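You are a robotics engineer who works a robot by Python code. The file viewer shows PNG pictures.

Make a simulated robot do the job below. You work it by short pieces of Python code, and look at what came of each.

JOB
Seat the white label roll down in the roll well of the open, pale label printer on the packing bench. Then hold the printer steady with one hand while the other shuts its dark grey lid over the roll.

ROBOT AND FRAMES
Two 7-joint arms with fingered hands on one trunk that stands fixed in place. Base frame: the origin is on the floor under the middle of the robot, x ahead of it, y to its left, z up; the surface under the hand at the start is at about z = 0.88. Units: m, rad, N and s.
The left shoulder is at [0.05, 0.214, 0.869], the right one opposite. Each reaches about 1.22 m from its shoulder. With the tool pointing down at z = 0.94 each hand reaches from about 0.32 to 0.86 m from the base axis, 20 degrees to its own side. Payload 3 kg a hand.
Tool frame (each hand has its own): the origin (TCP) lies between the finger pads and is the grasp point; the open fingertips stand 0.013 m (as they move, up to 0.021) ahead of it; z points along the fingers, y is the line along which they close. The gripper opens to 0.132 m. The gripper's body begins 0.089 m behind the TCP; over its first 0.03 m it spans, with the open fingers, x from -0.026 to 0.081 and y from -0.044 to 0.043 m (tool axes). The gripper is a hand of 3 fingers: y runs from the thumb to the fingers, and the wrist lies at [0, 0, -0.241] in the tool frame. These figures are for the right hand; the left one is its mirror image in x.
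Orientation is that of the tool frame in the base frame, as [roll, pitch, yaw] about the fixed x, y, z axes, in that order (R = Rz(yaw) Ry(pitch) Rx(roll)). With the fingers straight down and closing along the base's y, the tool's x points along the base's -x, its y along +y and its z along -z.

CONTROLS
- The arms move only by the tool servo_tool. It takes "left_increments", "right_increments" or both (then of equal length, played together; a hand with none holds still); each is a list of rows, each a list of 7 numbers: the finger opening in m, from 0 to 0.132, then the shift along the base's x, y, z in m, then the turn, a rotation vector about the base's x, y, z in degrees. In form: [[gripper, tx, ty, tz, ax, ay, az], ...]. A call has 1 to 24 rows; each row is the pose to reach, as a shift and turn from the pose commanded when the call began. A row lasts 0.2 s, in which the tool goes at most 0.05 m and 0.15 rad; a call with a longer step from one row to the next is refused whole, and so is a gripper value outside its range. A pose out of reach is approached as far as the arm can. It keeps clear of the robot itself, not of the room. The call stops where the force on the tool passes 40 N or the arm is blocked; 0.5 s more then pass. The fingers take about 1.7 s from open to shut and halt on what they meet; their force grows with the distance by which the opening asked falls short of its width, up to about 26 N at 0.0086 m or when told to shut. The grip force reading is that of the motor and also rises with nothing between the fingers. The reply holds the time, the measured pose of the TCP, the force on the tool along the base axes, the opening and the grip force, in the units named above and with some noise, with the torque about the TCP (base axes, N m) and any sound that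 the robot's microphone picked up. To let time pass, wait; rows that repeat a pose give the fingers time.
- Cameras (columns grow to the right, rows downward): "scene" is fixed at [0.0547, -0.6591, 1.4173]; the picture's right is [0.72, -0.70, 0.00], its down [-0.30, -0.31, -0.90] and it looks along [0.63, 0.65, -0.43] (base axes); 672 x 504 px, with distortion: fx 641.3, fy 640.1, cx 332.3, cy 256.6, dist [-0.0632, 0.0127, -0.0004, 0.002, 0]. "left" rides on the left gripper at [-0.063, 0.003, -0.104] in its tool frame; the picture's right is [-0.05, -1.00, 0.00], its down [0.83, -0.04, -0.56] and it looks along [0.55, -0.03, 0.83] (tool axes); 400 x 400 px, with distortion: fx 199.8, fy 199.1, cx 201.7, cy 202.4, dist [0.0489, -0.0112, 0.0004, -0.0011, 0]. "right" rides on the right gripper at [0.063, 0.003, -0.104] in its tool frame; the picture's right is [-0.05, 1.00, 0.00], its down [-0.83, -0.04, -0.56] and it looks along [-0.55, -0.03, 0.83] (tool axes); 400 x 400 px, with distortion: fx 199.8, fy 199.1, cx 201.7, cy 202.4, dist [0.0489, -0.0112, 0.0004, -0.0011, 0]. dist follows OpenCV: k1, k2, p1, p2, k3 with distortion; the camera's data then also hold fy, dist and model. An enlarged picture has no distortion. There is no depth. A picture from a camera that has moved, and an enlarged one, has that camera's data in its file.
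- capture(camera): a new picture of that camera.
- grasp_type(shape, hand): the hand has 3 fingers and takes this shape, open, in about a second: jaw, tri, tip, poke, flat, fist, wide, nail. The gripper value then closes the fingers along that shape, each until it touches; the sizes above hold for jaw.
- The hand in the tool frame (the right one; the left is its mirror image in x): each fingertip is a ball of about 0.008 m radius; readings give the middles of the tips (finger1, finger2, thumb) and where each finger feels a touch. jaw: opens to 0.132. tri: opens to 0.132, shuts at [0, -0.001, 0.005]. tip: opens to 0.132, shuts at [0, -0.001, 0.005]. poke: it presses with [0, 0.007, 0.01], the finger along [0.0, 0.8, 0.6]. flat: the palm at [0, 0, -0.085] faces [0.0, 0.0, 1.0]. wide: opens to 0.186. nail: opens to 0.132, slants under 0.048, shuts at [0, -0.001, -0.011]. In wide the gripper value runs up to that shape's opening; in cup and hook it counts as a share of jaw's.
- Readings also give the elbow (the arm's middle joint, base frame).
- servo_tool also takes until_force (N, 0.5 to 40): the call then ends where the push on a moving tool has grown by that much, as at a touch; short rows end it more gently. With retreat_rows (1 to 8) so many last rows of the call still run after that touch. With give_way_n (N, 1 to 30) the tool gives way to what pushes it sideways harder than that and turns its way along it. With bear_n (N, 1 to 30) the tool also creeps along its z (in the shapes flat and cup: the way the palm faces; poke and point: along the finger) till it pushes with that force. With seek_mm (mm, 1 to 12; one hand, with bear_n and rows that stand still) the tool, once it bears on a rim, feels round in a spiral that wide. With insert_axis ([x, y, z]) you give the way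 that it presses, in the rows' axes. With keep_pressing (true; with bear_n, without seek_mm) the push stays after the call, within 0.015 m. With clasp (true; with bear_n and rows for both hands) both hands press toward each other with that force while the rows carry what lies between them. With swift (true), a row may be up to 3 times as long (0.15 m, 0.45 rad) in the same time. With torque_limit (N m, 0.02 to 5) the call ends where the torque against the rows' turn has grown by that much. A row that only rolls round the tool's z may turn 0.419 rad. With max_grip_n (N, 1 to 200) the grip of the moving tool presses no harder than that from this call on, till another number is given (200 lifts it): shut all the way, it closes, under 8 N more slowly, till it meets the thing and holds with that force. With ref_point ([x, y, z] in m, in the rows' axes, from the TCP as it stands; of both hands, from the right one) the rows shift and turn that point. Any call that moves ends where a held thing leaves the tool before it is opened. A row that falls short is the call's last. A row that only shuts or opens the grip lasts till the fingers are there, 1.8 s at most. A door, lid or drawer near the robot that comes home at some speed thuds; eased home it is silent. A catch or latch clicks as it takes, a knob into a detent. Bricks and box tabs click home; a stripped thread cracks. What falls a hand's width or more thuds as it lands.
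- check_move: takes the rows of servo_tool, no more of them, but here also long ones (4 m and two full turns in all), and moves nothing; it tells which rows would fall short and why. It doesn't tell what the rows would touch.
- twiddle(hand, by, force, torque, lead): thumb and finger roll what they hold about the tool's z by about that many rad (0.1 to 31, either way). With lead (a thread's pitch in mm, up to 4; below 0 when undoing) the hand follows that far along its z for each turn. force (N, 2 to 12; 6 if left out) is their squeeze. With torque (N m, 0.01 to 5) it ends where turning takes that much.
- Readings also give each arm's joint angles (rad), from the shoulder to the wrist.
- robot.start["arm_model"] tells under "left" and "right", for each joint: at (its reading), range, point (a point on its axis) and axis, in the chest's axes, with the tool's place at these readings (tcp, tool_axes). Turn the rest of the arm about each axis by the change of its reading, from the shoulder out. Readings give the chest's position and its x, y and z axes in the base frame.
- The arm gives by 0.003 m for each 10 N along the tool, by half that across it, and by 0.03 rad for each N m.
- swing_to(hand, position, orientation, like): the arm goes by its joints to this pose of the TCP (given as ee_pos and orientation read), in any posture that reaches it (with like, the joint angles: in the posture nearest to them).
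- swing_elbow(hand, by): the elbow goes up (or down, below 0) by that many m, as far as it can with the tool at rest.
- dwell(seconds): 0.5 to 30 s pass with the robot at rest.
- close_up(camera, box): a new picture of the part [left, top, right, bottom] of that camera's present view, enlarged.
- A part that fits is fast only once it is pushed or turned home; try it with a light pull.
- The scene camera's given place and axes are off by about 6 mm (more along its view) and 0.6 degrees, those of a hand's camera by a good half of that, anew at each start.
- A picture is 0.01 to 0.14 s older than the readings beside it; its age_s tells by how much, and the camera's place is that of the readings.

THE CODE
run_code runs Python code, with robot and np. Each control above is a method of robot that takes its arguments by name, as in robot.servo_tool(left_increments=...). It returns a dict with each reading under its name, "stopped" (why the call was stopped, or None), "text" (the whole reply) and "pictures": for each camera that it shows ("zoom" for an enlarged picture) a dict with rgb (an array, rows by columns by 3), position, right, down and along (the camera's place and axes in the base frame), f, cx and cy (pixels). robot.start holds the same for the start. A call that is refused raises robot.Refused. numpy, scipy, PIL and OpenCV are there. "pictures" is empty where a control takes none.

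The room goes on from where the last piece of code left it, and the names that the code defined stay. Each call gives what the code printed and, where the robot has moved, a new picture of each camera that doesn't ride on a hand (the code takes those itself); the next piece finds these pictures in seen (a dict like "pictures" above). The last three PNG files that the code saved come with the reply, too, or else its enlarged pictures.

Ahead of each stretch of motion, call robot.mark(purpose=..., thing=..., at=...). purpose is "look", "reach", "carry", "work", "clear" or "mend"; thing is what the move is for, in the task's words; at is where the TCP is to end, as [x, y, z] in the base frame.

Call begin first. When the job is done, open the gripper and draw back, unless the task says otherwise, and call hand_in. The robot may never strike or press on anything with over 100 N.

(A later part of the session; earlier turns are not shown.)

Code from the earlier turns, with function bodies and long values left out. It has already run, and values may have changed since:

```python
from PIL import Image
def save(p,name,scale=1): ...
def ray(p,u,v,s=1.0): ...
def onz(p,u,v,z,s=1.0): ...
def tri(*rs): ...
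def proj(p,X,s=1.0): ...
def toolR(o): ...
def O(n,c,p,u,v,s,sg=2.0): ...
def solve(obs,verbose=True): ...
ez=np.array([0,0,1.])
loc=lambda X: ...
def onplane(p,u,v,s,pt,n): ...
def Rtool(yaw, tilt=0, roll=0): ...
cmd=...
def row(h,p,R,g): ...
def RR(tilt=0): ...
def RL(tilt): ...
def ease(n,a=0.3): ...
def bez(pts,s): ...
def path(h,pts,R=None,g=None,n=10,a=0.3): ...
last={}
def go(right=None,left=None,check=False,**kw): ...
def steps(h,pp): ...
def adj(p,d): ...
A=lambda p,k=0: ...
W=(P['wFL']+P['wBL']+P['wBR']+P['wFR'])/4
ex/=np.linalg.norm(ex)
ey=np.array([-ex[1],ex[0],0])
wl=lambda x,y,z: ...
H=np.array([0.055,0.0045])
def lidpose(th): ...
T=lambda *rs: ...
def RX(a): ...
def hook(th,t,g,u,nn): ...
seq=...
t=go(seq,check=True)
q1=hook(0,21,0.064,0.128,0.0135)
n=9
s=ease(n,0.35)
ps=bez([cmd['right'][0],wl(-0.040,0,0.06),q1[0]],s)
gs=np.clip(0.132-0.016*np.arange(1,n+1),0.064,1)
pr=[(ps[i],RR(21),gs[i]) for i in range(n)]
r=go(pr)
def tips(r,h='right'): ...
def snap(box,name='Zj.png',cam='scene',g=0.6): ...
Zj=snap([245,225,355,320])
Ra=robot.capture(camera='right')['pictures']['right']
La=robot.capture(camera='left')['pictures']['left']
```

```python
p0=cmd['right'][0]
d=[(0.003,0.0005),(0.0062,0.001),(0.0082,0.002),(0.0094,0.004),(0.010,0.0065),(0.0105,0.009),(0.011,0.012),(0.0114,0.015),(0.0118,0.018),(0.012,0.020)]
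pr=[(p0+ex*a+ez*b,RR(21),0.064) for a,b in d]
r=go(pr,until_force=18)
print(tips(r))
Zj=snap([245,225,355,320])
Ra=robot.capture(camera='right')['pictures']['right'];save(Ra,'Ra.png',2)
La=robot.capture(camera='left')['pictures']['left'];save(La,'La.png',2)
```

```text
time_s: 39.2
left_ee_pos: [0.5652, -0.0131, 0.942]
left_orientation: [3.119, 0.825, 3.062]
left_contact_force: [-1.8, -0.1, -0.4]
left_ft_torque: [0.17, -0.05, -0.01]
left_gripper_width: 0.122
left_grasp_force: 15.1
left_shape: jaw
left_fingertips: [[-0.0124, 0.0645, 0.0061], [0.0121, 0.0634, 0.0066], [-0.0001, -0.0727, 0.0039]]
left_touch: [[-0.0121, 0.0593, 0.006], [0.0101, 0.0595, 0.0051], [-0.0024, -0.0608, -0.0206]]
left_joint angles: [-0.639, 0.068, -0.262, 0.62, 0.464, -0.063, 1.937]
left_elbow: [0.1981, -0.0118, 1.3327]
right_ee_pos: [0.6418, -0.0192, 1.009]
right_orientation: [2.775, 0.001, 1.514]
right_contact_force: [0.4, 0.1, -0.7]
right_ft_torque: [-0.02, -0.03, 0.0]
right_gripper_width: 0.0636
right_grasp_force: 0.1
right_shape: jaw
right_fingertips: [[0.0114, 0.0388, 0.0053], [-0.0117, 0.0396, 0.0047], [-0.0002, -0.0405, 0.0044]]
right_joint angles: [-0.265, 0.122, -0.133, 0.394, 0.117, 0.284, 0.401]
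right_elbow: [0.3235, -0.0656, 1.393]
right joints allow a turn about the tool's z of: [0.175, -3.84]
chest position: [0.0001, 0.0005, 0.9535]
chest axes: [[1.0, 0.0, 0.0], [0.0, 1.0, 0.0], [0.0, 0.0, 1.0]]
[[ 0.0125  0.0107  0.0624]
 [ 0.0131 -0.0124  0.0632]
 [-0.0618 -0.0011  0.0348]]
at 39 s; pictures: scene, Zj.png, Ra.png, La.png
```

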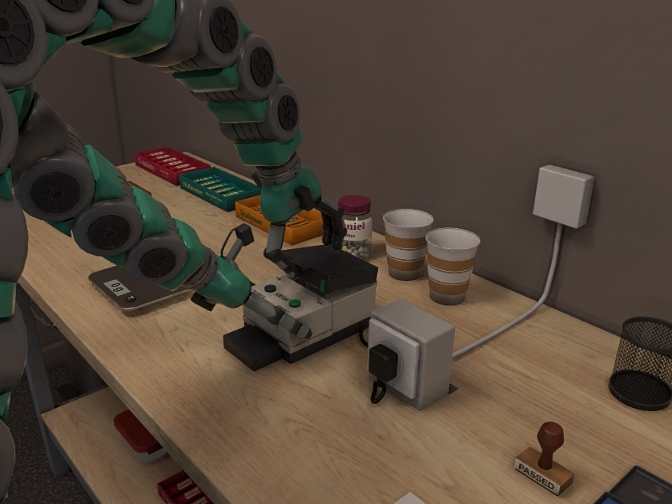

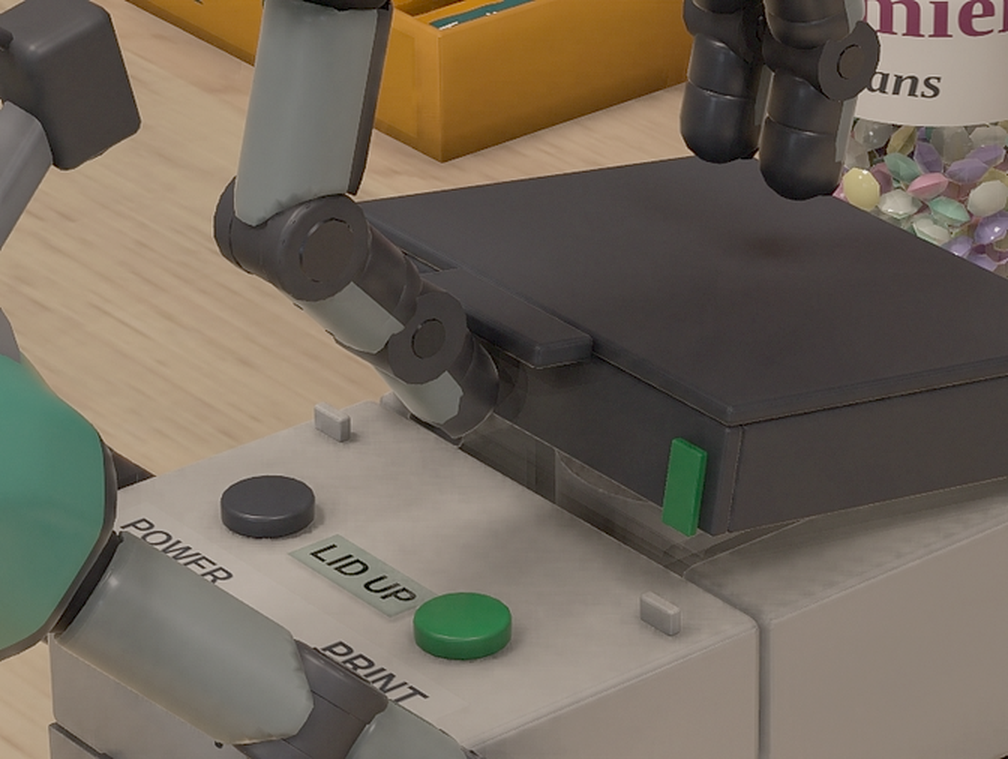

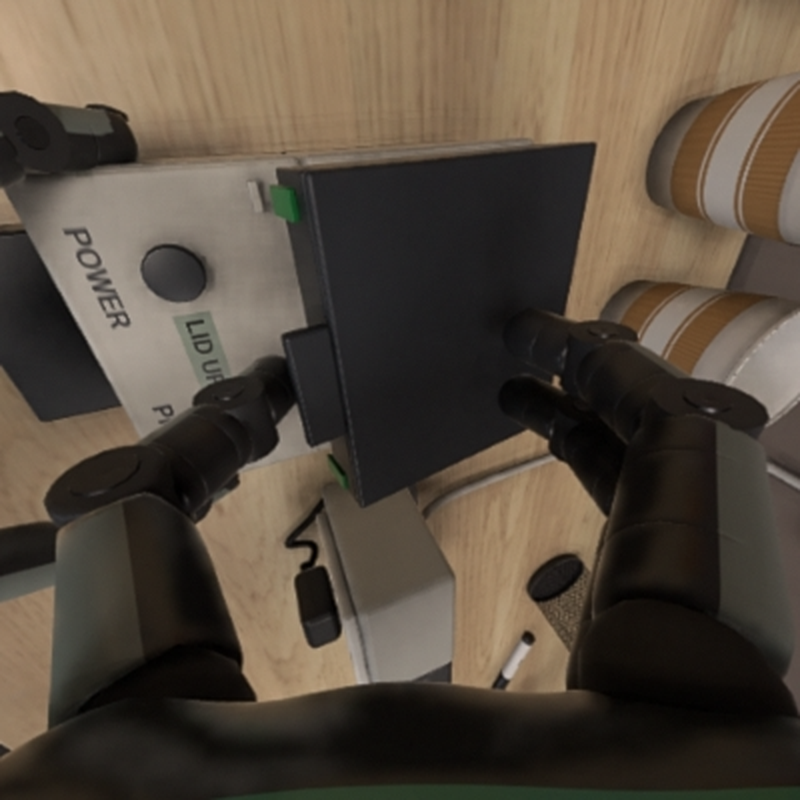

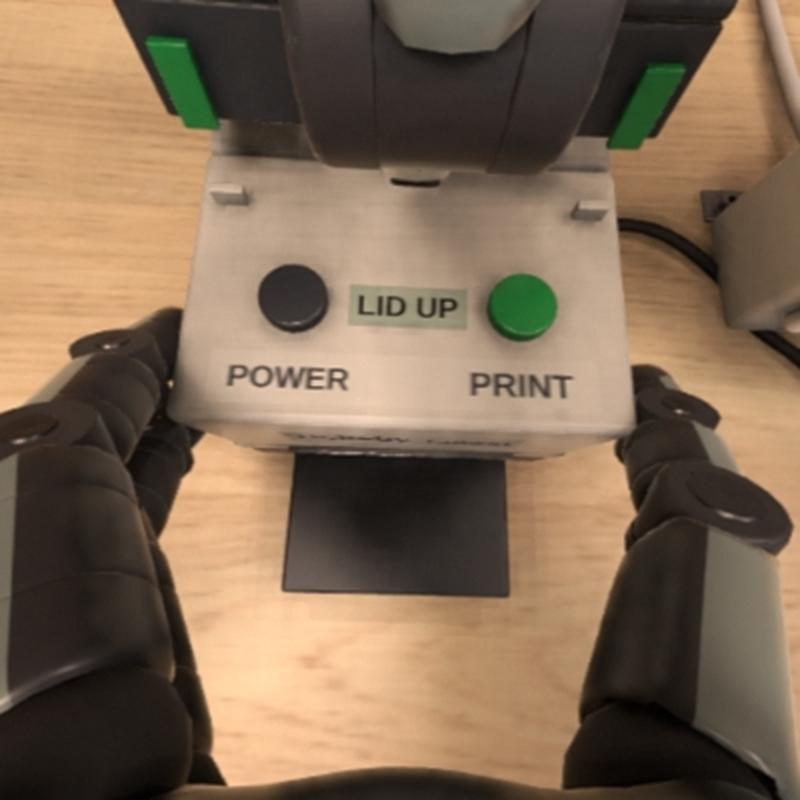

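```python
off=cmd['right'][0]-np.array(last['right_ee_pos'])
n=16;s=ease(n,0.25);pr=[]
lv=[0.024,0.030,0.036,0.043,0.05,0.057,0.064]
for si in s:
    th=9.5+(103-9.5)*si;t=np.interp(th,[9,40,70,103],[21,17,15,17]);g=np.interp(th,[25,85],[0.064,0.024])
    g=min(lv,key=lambda l:abs(l-g))
    q=hook(th,t,np.interp(th,[25,85],[0.064,0.024]),np.interp(th,[9,40],[0.1202,0.118]),0.0108)
    pr.append((q[0]+off*(1-si),q[1],g))
t=go(pr,check=True);assert t.startswith('every'),t
robot.mark(purpose='mend',thing='dark grey lid',at=[float(x) for x in pr[-1][0]])
r=go(pr);print(tips(r))
Zj=snap([270,165,420,315])
Ra=robot.capture(camera='right')['pictures']['right'];save(Ra,'Ra.png',2)
La=robot.capture(camera='left')['pictures']['left'];save(La,'La.png',2)
```

```text
time_s: 42.8
left_ee_pos: [0.5651, -0.0131, 0.942]
left_orientation: [3.119, 0.825, 3.06]
left_contact_force: [-3.0, 0.5, 0.0]
left_ft_torque: [0.17, -0.06, -0.07]
left_gripper_width: 0.122
left_grasp_force: 15.5
left_shape: jaw
left_fingertips: [[-0.0124, 0.0645, 0.0061], [0.0121, 0.0634, 0.0066], [-0.0001, -0.0727, 0.0039]]
left_touch: [[-0.0117, 0.0588, 0.0062], [0.011, 0.0591, 0.0062], [-0.0018, -0.0608, -0.0199]]
left_joint angles: [-0.641, 0.068, -0.262, 0.621, 0.463, -0.063, 1.937]
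left_elbow: [0.2006, -0.011, 1.3302]
right_ee_pos: [0.7771, -0.0273, 1.0794]
right_orientation: [2.848, 0.0, 1.51]
right_contact_force: [0.6, -0.9, -1.2]
right_ft_torque: [-0.02, -0.03, 0.02]
right_gripper_width: 0.0239
right_grasp_force: 0.0
right_shape: jaw
right_fingertips: [[0.0125, 0.02, 0.005], [-0.0114, 0.0191, 0.0051], [0.0002, -0.021, 0.0036]]
right_joint angles: [-0.147, 0.267, -0.091, 0.134, 0.024, 0.506, 0.36]
right_elbow: [0.4556, -0.0925, 1.3524]
right joints allow a turn about the tool's z of: [2.618, -3.316]
chest position: [0.0001, 0.0005, 0.9535]
chest axes: [[1.0, 0.0, 0.0], [0.0, 1.0, 0.0], [0.0, 0.0, 1.0]]
[[ 0.1306  0.0116  0.1248]
 [ 0.1297 -0.0123  0.1245]
 [ 0.0909 -0.0006  0.1143]]
at 43 s; pictures: scene, Zj.png, Ra.png, La.png
```

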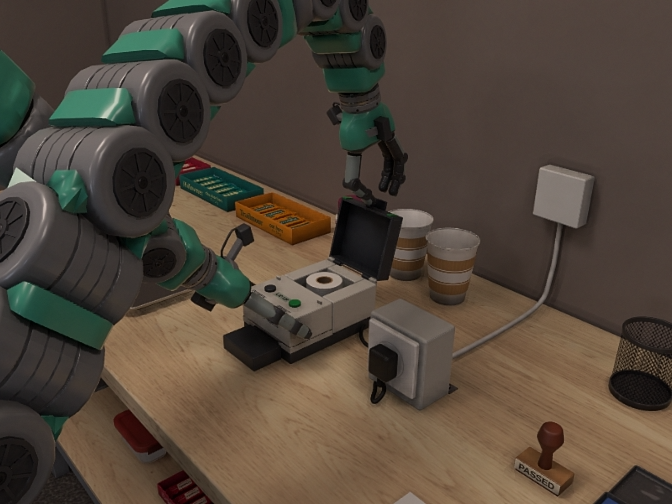

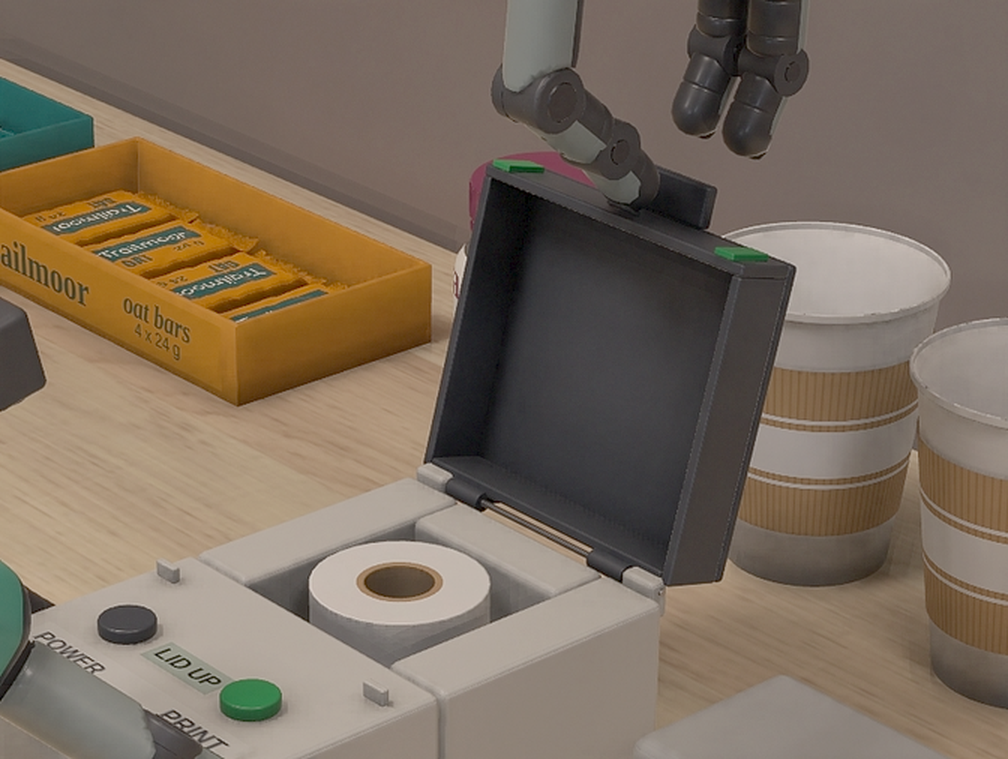

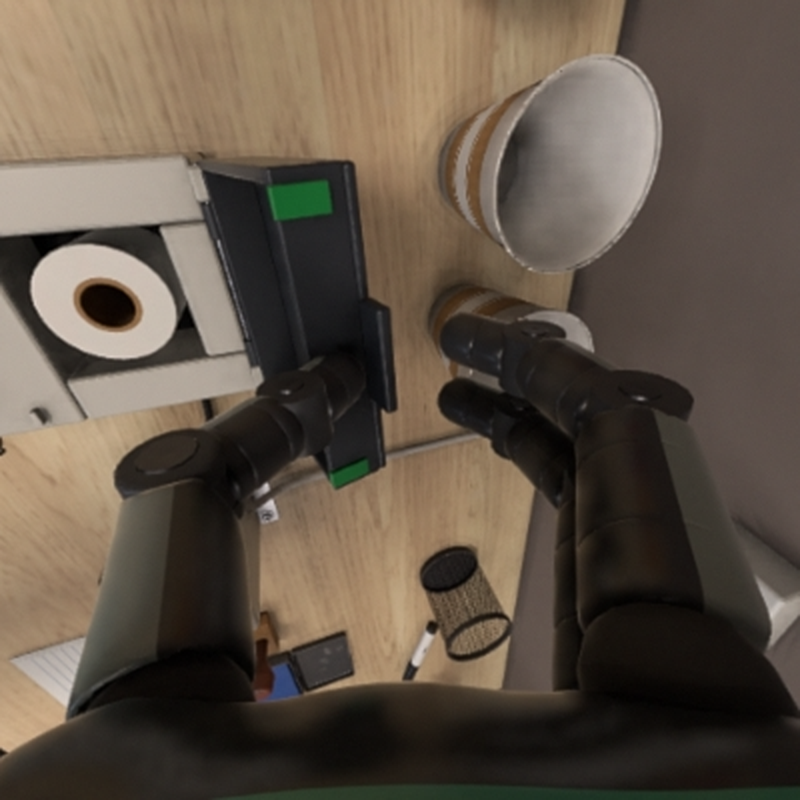

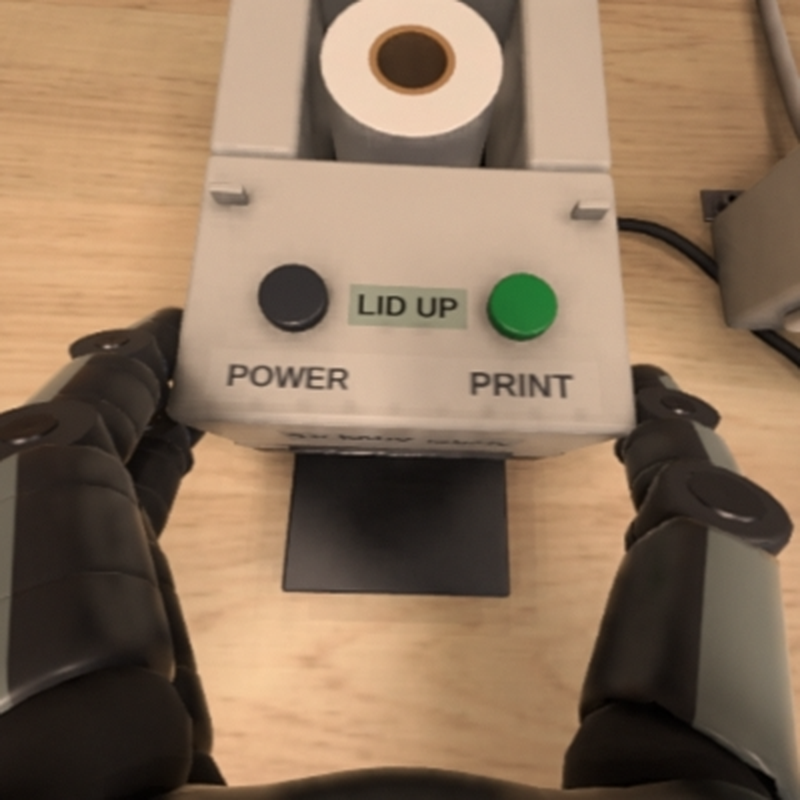

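```python
n=14;s=ease(n,0.28)
ps=bez([cmd['right'][0],wl(0.11,0,0.155),wl(0.02,0,0.165),wl(0.005,0.001,0.12),wl(0.0165,0.0017,0.07),wl(0.0165,0.0017,0.028)],s)
pr=[(ps[i],RR(17-13*min(1,s[i]/0.7)),0.024 if i<4 else 0.017) for i in range(n)]
for q in pr: print(loc(q[0]),loc(q[0]+q[1].apply([0,0.019,0.016]))[[0,2]],loc(q[0]+q[1].apply([0,0.043,-0.010]))[[0,2]],loc(q[0]+q[1].apply([0,0.058,-0.042]))[[0,2]])
t=go(pr,check=True);assert t.startswith('every'),t
def lidgap(X):
    x,_,z=loc(X);a=np.radians(105);U=np.array([-np.cos(a),np.sin(a)]);N=np.array([np.sin(a),np.cos(a)]);u=(np.array([x,z])-H)@U;nn=(np.array([x,z])-H)@N
    return min(np.hypot(u-np.clip(u,0.1,0.1045),nn-np.clip(nn,0,0.026)),np.hypot(u-np.clip(u,0,0.118),nn-np.clip(nn,0.021,0.026)))
gaps=[min(lidgap(q[0]+q[1].apply(v)) for v in([0,0.019,0.016],[0,0.043,-0.01],[0,0.058,-0.042])) for q in pr];print(np.round(gaps,3))
if min(gaps)>0.008:
    robot.mark(purpose='mend',thing='white label roll',at=[float(x) for x in wl(0.011,0.0017,0.009)])
    r=go(pr);print(tips(r))
    Zj=snap([285,235,365,305])
    Ra=robot.capture(camera='right')['pictures']['right'];save(Ra,'Ra.png',2)
    La=robot.capture(camera='left')['pictures']['left'];save(La,'La.png',2)
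```

```text
[0.1104 0.     0.1301] [0.1332 0.1203] [0.1487 0.1521] [0.1539 0.187 ]
[0.1065 0.     0.1363] [0.1292 0.1262] [0.1451 0.1578] [0.1506 0.1927]
[0.0947 0.     0.1433] [0.1171 0.1326] [0.1337 0.1639] [0.1401 0.1987]
[0.0769 0.0001 0.1466] [0.099  0.1353] [0.1165 0.166 ] [0.1239 0.2006]
[0.0582 0.0002 0.1447] [0.08   0.1327] [0.0984 0.1629] [0.1069 0.1972]
[0.041  0.0005 0.1372] [0.0624 0.1245] [0.0818 0.1541] [0.0913 0.1882]
[0.0276 0.0007 0.1241] [0.0486 0.1108] [0.0689 0.1398] [0.0794 0.1735]
[0.0194 0.001  0.1073] [0.0399 0.0933] [0.0611 0.1217] [0.0727 0.155 ]
[0.0157 0.0013 0.0888] [0.0358 0.0742] [0.0579 0.1019] [0.0705 0.1349]
[0.015  0.0015 0.07  ] [0.035  0.0554] [0.0572 0.083 ] [0.0699 0.116 ]
[0.0156 0.0016 0.0519] [0.0357 0.0373] [0.0578 0.0649] [0.0705 0.0978]
[0.0163 0.0017 0.0381] [0.0364 0.0235] [0.0585 0.0511] [0.0712 0.084 ]
[0.0165 0.0017 0.0307] [0.0366 0.0161] [0.0587 0.0437] [0.0714 0.0767]
[0.0165 0.0017 0.028 ] [0.0366 0.0134] [0.0587 0.041 ] [0.0714 0.0739]
[0.024 0.023 0.022 0.023 0.027 0.027 0.034 0.026 0.023 0.016 0.011 0.02
 0.024 0.023]
time_s: 46.0
left_ee_pos: [0.5651, -0.013, 0.942]
left_orientation: [3.119, 0.825, 3.06]
left_contact_force: [-2.3, 0.9, -0.3]
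left_ft_torque: [0.21, -0.05, -0.01]
left_gripper_width: 0.1221
left_grasp_force: 15.1
left_shape: jaw
left_fingertips: [[-0.0124, 0.0645, 0.0061], [0.0121, 0.0634, 0.0066], [-0.0001, -0.0727, 0.0039]]
left_touch: [[-0.0118, 0.0591, 0.0062], [0.0113, 0.0582, 0.0067], [-0.0018, -0.0606, -0.0196]]
left_joint angles: [-0.641, 0.068, -0.262, 0.621, 0.464, -0.063, 1.937]
left_elbow: [0.2006, -0.011, 1.3302]
right_ee_pos: [0.6842, -0.0192, 0.981]
right_orientation: [3.07, 0.002, 1.513]
right_contact_force: [-0.1, 0.1, 0.4]
right_ft_torque: [0.0, 0.02, 0.0]
right_gripper_width: 0.0173
right_grasp_force: 0.1
right_shape: jaw
right_fingertips: [[0.0125, 0.0166, 0.0049], [-0.0125, 0.0172, 0.0045], [0.0, -0.0158, 0.004]]
right_joint angles: [-0.201, 0.234, -0.08, 0.25, 0.099, 0.457, 0.351]
right_elbow: [0.436, -0.0879, 1.3462]
right joints allow a turn about the tool's z of: [2.618, -3.316]
chest position: [0.0001, 0.0005, 0.9535]
chest axes: [[1.0, 0.0, 0.0], [0.0, 1.0, 0.0], [0.0, 0.0, 1.0]]
[[ 0.0336  0.0143  0.0217]
 [ 0.0342 -0.0107  0.0222]
 [ 0.0013  0.0017  0.0203]]
at 46 s; pictures: scene, Zj.png, Ra.png, La.png
```

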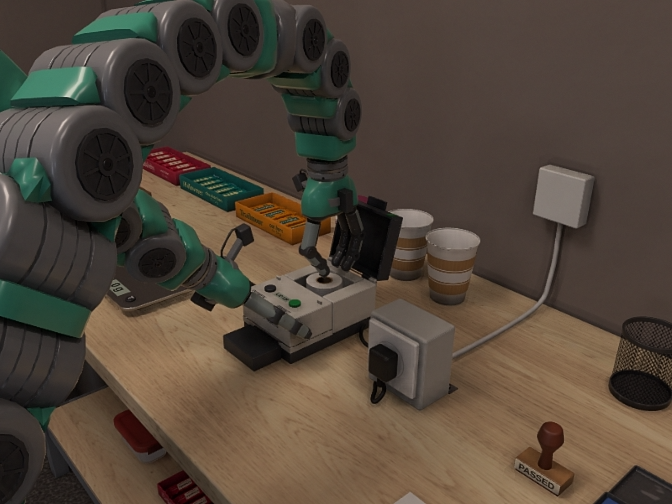

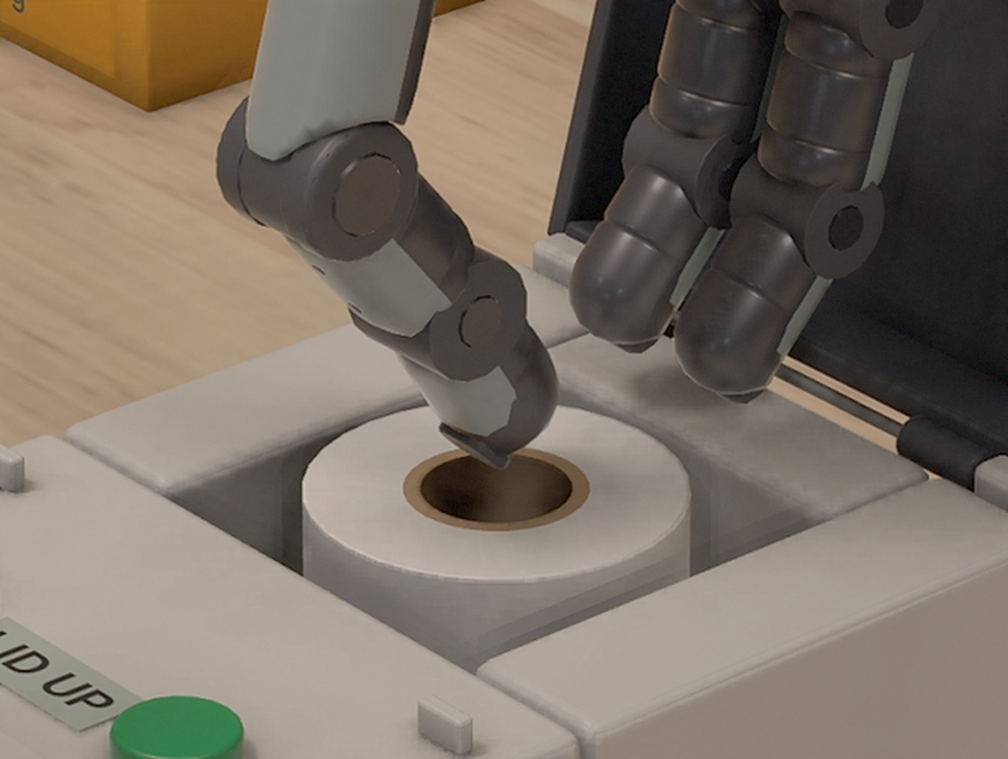

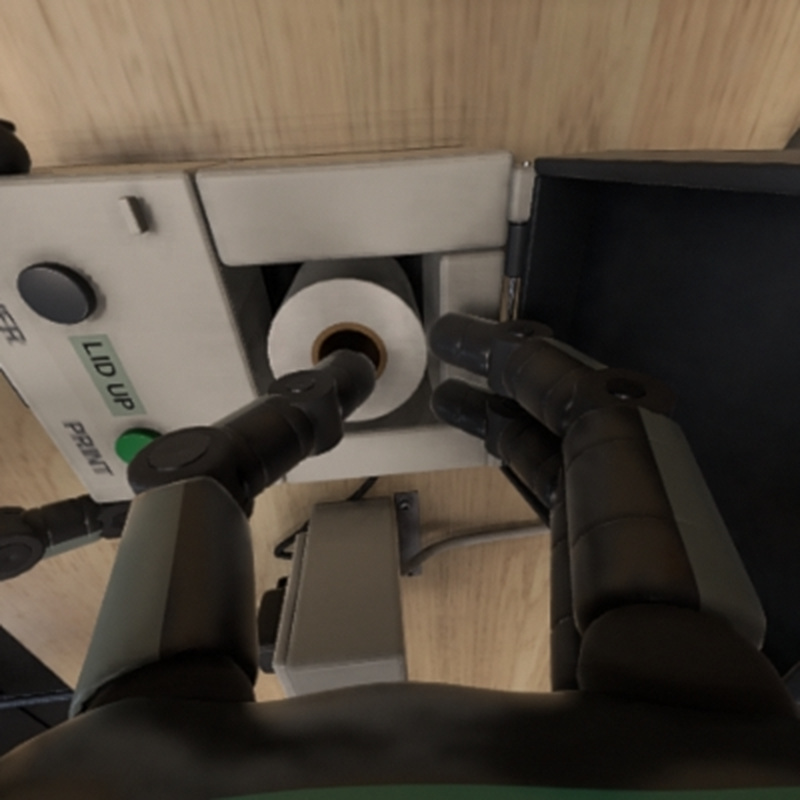

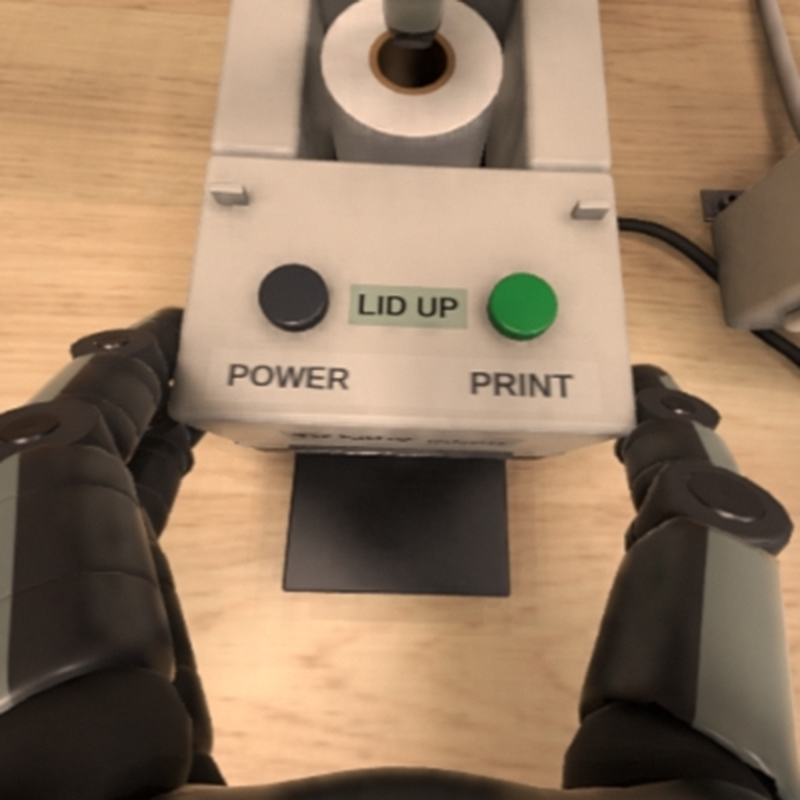

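```python
p0=cmd['right'][0]
F=[(0.0335,0.019),(0.0325,0.0155),(0.0312,0.0128),(0.0298,0.011),(0.0283,0.0095),(0.027,0.008),(0.0262,0.0068),(0.0258,0.0058)]
pr=[(p0+ex*(a-0.0339)+ez*(b-0.022),RR(4),0.017) for a,b in F]
r=go(pr,until_force=4);print(tips(r))
Zj=snap([285,235,365,305])
Ra=robot.capture(camera='right')['pictures']['right'];save(Ra,'Ra.png',2)
La=snap([140,0,270,130],'La.png','left',1.0)
```

```text
time_s: 47.9
left_ee_pos: [0.5661, -0.0119, 0.9435]
left_orientation: [3.115, 0.826, 3.058]
left_contact_force: [-0.8, 1.0, 0.2]
left_ft_torque: [0.07, -0.04, -0.02]
left_gripper_width: 0.1221
left_grasp_force: 15.4
left_shape: jaw
left_fingertips: [[-0.0124, 0.0645, 0.0061], [0.0121, 0.0634, 0.0066], [-0.0001, -0.0727, 0.0039]]
left_touch: [[-0.0123, 0.0595, 0.0056], [0.0112, 0.0577, 0.0061], [-0.0023, -0.0611, -0.0196]]
left_joint angles: [-0.642, 0.068, -0.264, 0.621, 0.466, -0.063, 1.937]
left_elbow: [0.2032, -0.013, 1.3323]
right_ee_pos: [0.679, -0.0204, 0.9693]
right_orientation: [3.07, 0.002, 1.513]
right_contact_force: [-0.3, 0.7, 1.3]
right_ft_torque: [0.0, -0.03, 0.01]
right_gripper_width: 0.0167
right_grasp_force: 0.1
right_shape: jaw
right_fingertips: [[0.0125, 0.0166, 0.0049], [-0.0122, 0.0161, 0.005], [0.0, -0.0158, 0.004]]
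right_touch: [-, [-0.0123, 0.0194, 0.0117], -]
right_joint angles: [-0.204, 0.23, -0.082, 0.264, 0.103, 0.442, 0.351]
right_elbow: [0.4332, -0.0818, 1.3454]
right joints allow a turn about the tool's z of: [2.618, -3.316]
chest position: [0.0001, 0.0005, 0.9535]
chest axes: [[1.0, 0.0, 0.0], [0.0, 1.0, 0.0], [0.0, 0.0, 1.0]]
stopped in row 7 (right hand): the force on the tool changed by as much as was asked; the commanded pose now lies on the row's line, as far along as the tool got
[[ 0.0285  0.0128  0.01  ]
 [ 0.028  -0.0119  0.0099]
 [-0.0039  0.0002  0.0086]]
at 48 s; pictures: scene, Zj.png, Ra.png, La.png
```

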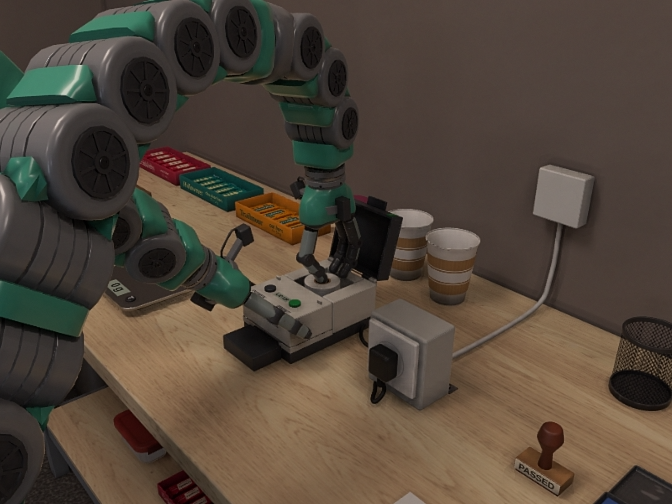

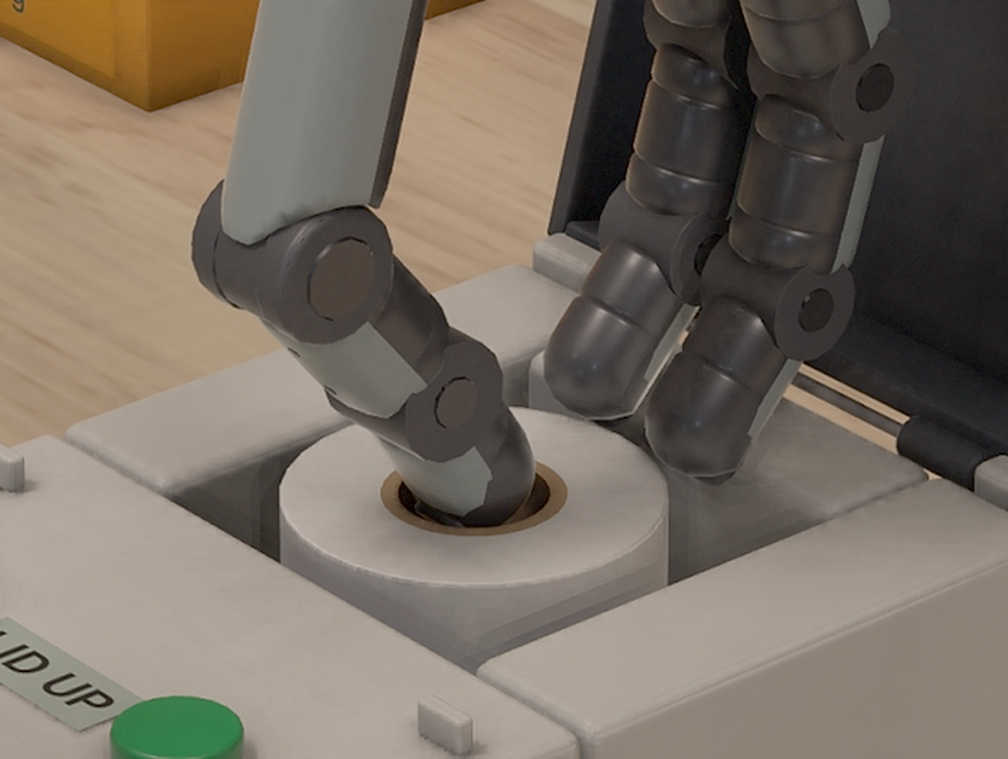

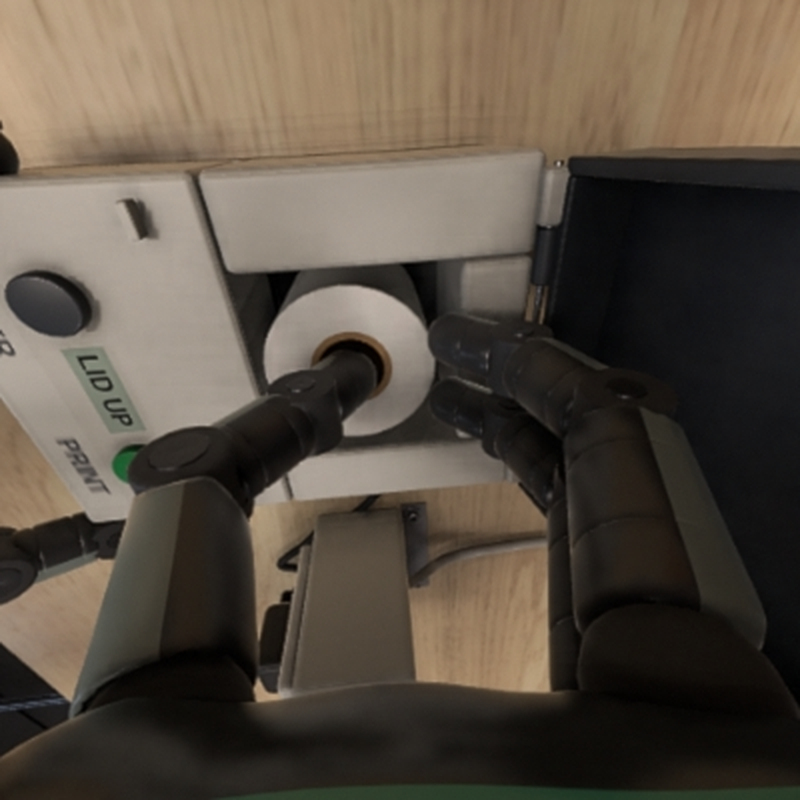

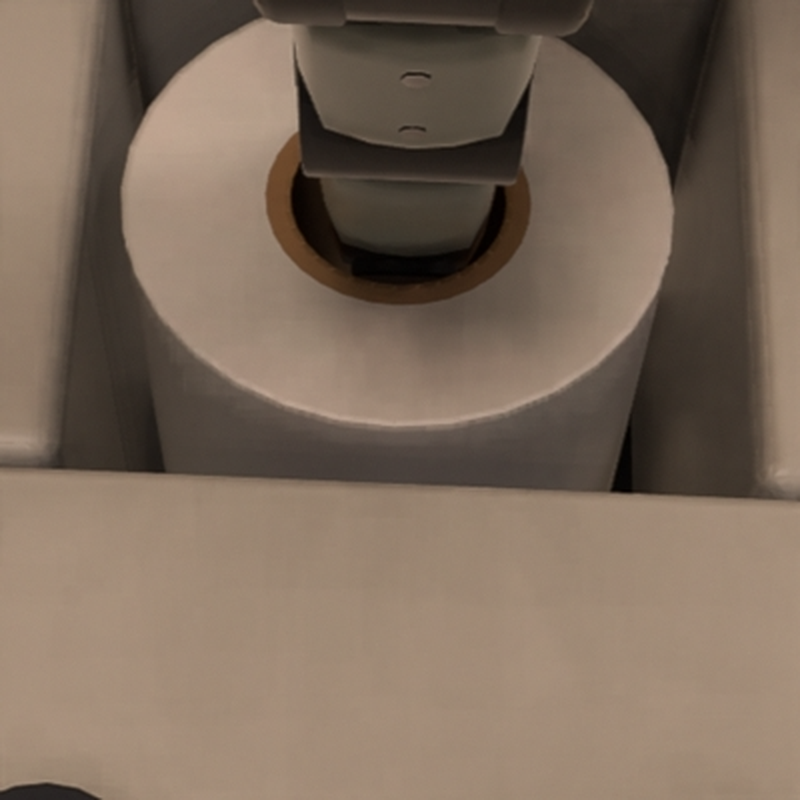

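```python
p0=cmd['right'][0]
d=[(-0.0018,0.0003,0.017),(-0.0034,0.0,0.017),(-0.0028,-0.001,0.0135),(-0.002,-0.0022,0.0135),(-0.0018,-0.0034,0.0135),(-0.0018,-0.0046,0.0135)]
pr=[(p0+ex*a+ez*b+ey*0.0005,RR(4),g) for a,b,g in d]
r=go(pr,until_force=5);print(tips(r))
Zj=snap([285,235,365,305])
Ra=snap([120,110,260,250],'Ra.png','right',0.7)
La=snap([140,0,270,130],'La.png','left',0.8)
```

```text
time_s: 49.4
left_ee_pos: [0.566, -0.0119, 0.9435]
left_orientation: [3.112, 0.823, 3.056]
left_contact_force: [-1.2, 0.3, 0.1]
left_ft_torque: [0.1, -0.02, 0.0]
left_gripper_width: 0.1221
left_grasp_force: 14.7
left_shape: jaw
left_fingertips: [[-0.0124, 0.0645, 0.0061], [0.0121, 0.0634, 0.0066], [-0.0001, -0.0727, 0.0039]]
left_touch: [[-0.0113, 0.0586, 0.0054], [0.0109, 0.058, 0.0061], [-0.0019, -0.061, -0.0197]]
left_joint angles: [-0.642, 0.068, -0.264, 0.621, 0.466, -0.063, 1.937]
left_elbow: [0.2032, -0.013, 1.3323]
right_ee_pos: [0.6773, -0.019, 0.9654]
right_orientation: [3.069, 0.0, 1.513]
right_contact_force: [-1.6, -0.3, 3.5]
right_ft_torque: [0.0, -0.05, -0.02]
right_gripper_width: 0.0132
right_grasp_force: 0.0
right_shape: jaw
right_fingertips: [[0.012, 0.014, 0.0042], [-0.0117, 0.0149, 0.0053], [-0.0002, -0.0156, 0.0044]]
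right_touch: [[0.0112, 0.0183, 0.0087], [-0.0105, 0.0172, 0.009], -]
right_joint angles: [-0.206, 0.229, -0.084, 0.269, 0.105, 0.436, 0.351]
right_elbow: [0.4311, -0.0816, 1.3468]
right joints allow a turn about the tool's z of: [2.618, -3.316]
chest position: [0.0001, 0.0005, 0.9535]
chest axes: [[1.0, 0.0, 0.0001], [0.0, 1.0, 0.0], [-0.0001, 0.0, 1.0]]
[[ 0.0241  0.0136  0.0066]
 [ 0.0251 -0.0101  0.0056]
 [-0.0054  0.0013  0.0043]]
at 49 s; pictures: scene, Zj.png, Ra.png, La.png
```

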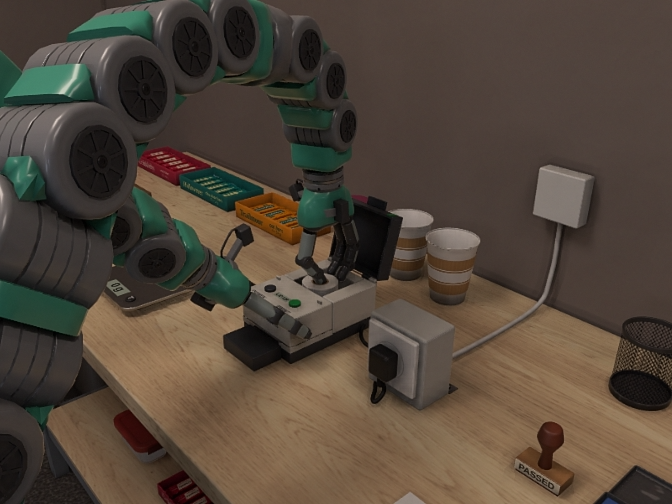

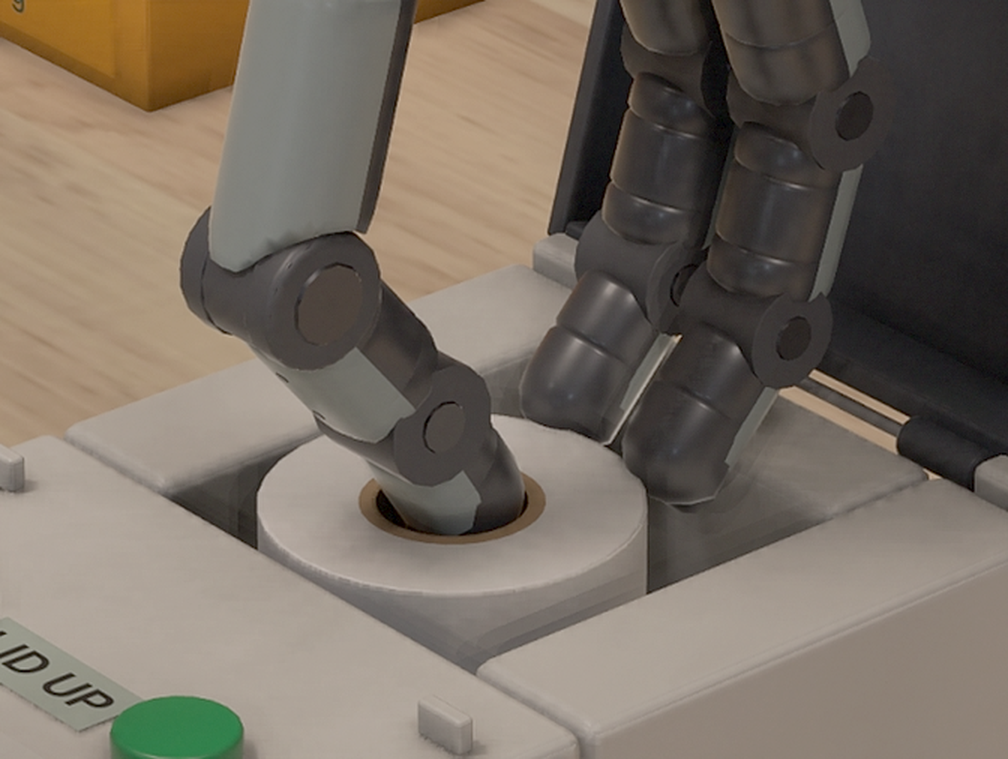

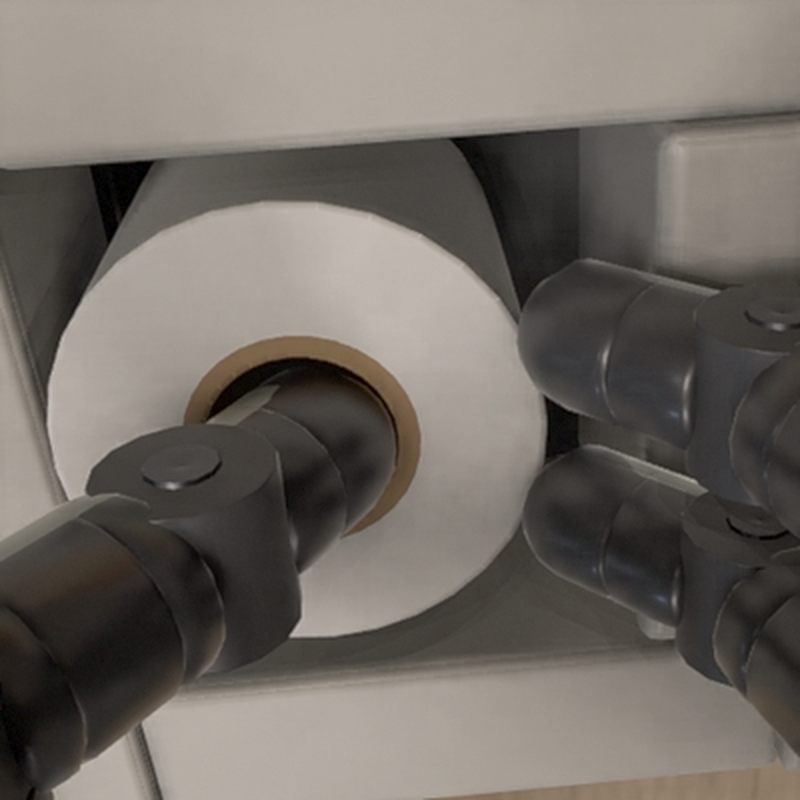

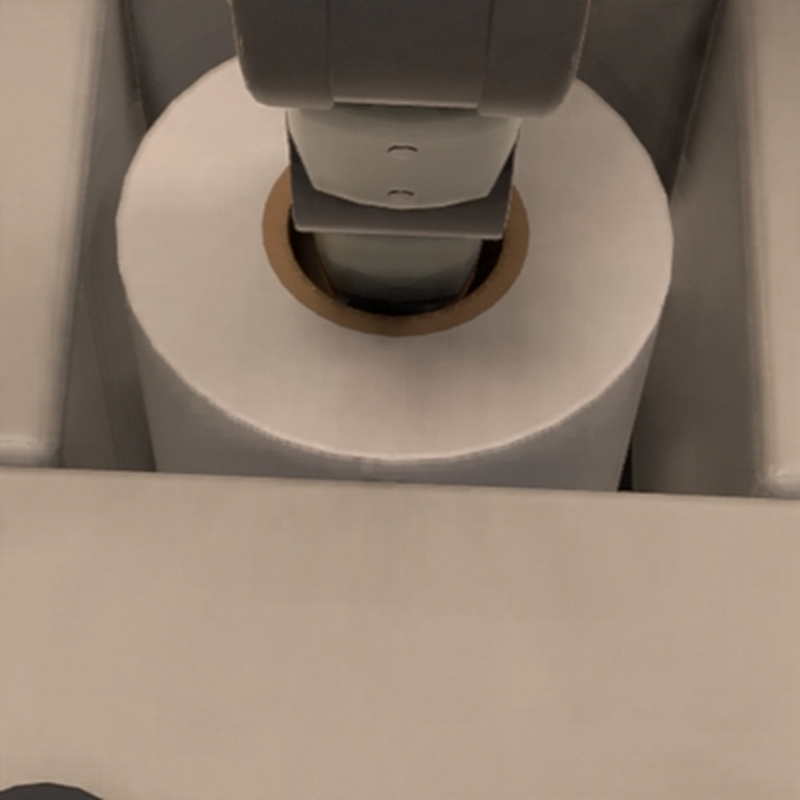

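```python
p0=cmd['right'][0]
pr=[(p0,RR(4),0.0)]+[(p0+ex*a+ez*b,RR(4),0.0) for a,b in((0.0002,0.003),(0.0015,0.008),(0.003,0.015),(0.0045,0.022),(0.005,0.027))]
r=go(pr,max_grip_n=9);print(tips(r))
Zj=snap([285,230,365,305])
Ra=snap([120,110,260,250],'Ra.png','right',0.7)
La=robot.capture(camera='left')['pictures']['left'];save(La,'La.png',2)
```

```text
time_s: 50.9
left_ee_pos: [0.566, -0.0118, 0.9435]
left_orientation: [3.112, 0.823, 3.056]
left_contact_force: [0.6, 1.1, -0.3]
left_ft_torque: [0.1, -0.07, -0.02]
left_gripper_width: 0.1221
left_grasp_force: 15.2
left_shape: jaw
left_fingertips: [[-0.0124, 0.0645, 0.0061], [0.0121, 0.0634, 0.0066], [-0.0001, -0.0727, 0.0039]]
left_touch: [[-0.0124, 0.0591, 0.0057], [0.011, 0.058, 0.0062], [-0.0022, -0.0613, -0.0202]]
left_joint angles: [-0.642, 0.068, -0.264, 0.621, 0.466, -0.063, 1.937]
left_elbow: [0.2032, -0.013, 1.3323]
right_ee_pos: [0.6774, -0.0194, 0.9776]
right_orientation: [3.07, 0.0, 1.513]
right_contact_force: [0.4, 0.6, -0.4]
right_ft_torque: [0.0, -0.02, 0.0]
right_gripper_width: 0.0042
right_grasp_force: 9.1
right_shape: jaw
right_fingertips: [[0.0118, 0.0055, 0.0032], [-0.0121, 0.0064, 0.0031], [-0.0009, -0.0044, 0.001]]
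right_joint angles: [-0.204, 0.229, -0.082, 0.258, 0.103, 0.45, 0.351]
right_elbow: [0.4316, -0.0843, 1.349]
right joints allow a turn about the tool's z of: [2.618, -3.316]
chest position: [0.0001, 0.0005, 0.9535]
chest axes: [[1.0, 0.0, 0.0], [0.0, 1.0, 0.0], [0.0, 0.0, 1.0]]
stopped in row 5 (right hand): the held thing left the tool; the commanded pose is now the measured one
[[ 0.0156  0.0129  0.0192]
 [ 0.0166 -0.011   0.0194]
 [ 0.0056  0.0002  0.0207]]
at 51 s; pictures: scene, Zj.png, Ra.png, La.png
```

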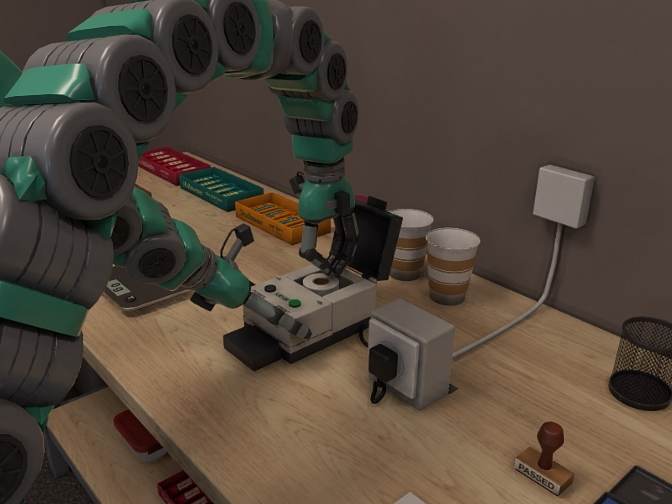

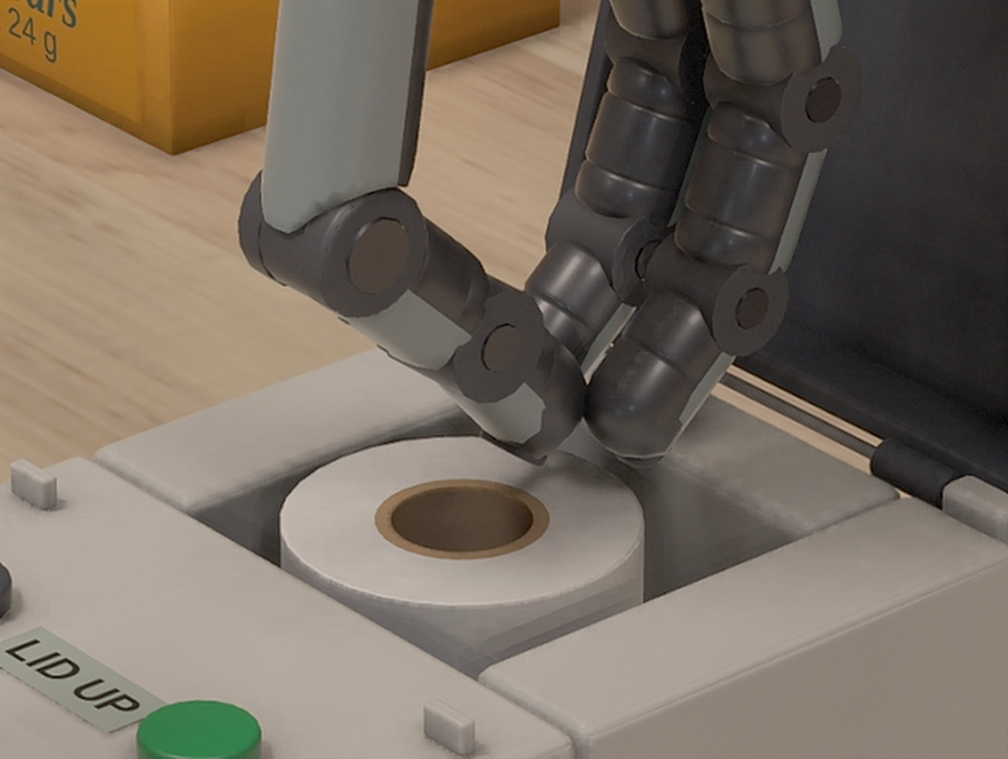

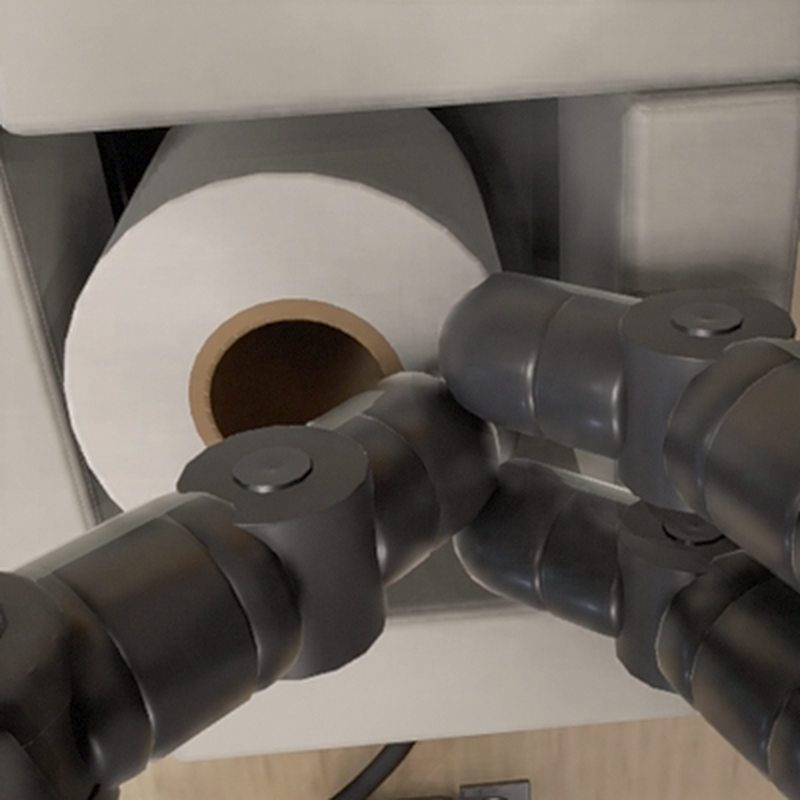

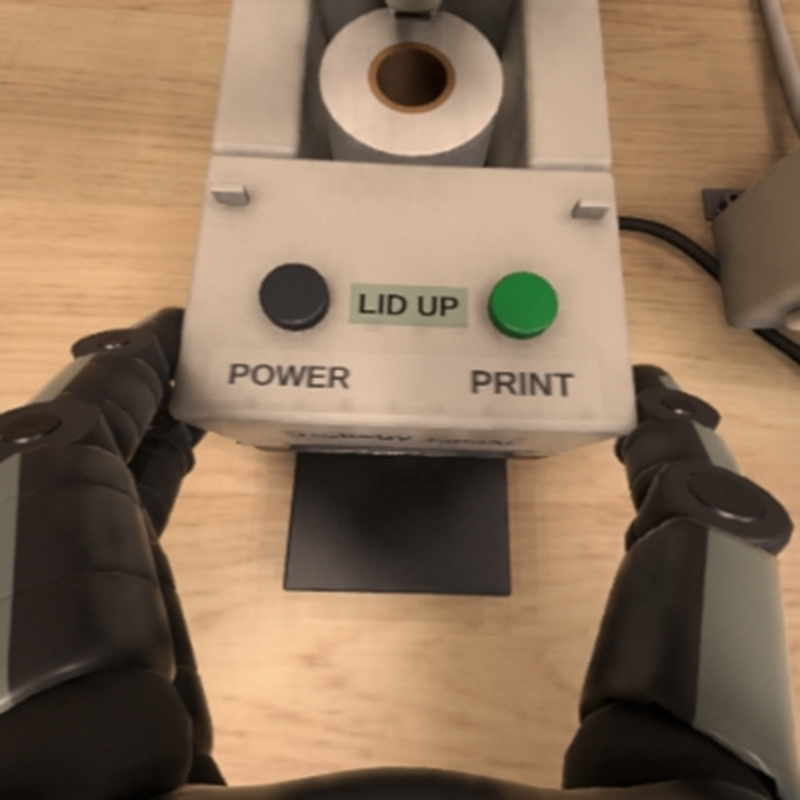

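```python
print('core',T(ray(A(Zj),462,519,1.5),ray(A(Ra,1),299,388,2),ray(A(La,2),411,77,2)))
print('by right cam',loc(onz(A(Ra,1),299,388,W[2]+0.0036,2)),'scene',loc(onz(A(Zj),462,519,W[2]+0.0036,1.5)))
print('wBL',loc(onz(A(Ra,1),622,100,W[2]+0.0007,2)),'wFL',loc(onz(A(Ra,1),3,135,W[2]+0.0007,2)))
print('roll edges',loc(onz(A(Ra,1),64,375,W[2]+0.0036,2)),loc(onz(A(Ra,1),280,173,W[2]+0.0036,2)))
print(loc(cmd['right'][0]))
```

```text
core (array([-0.0064,  0.0019,  0.0029]), array([0.0005, 0.0006, 0.0004]))
by right cam [-0.0068  0.0026  0.0036] scene [-0.0073  0.0001  0.0036]
wBL [0.0331 0.0331 0.0007] wFL [-0.0348  0.0344  0.0007]
roll edges [-0.0344  0.0069  0.0036] [-0.0053  0.0289  0.0036]
[0.01   0.0011 0.022 ]
at 51 s; pictures: none, as the robot has not moved
```

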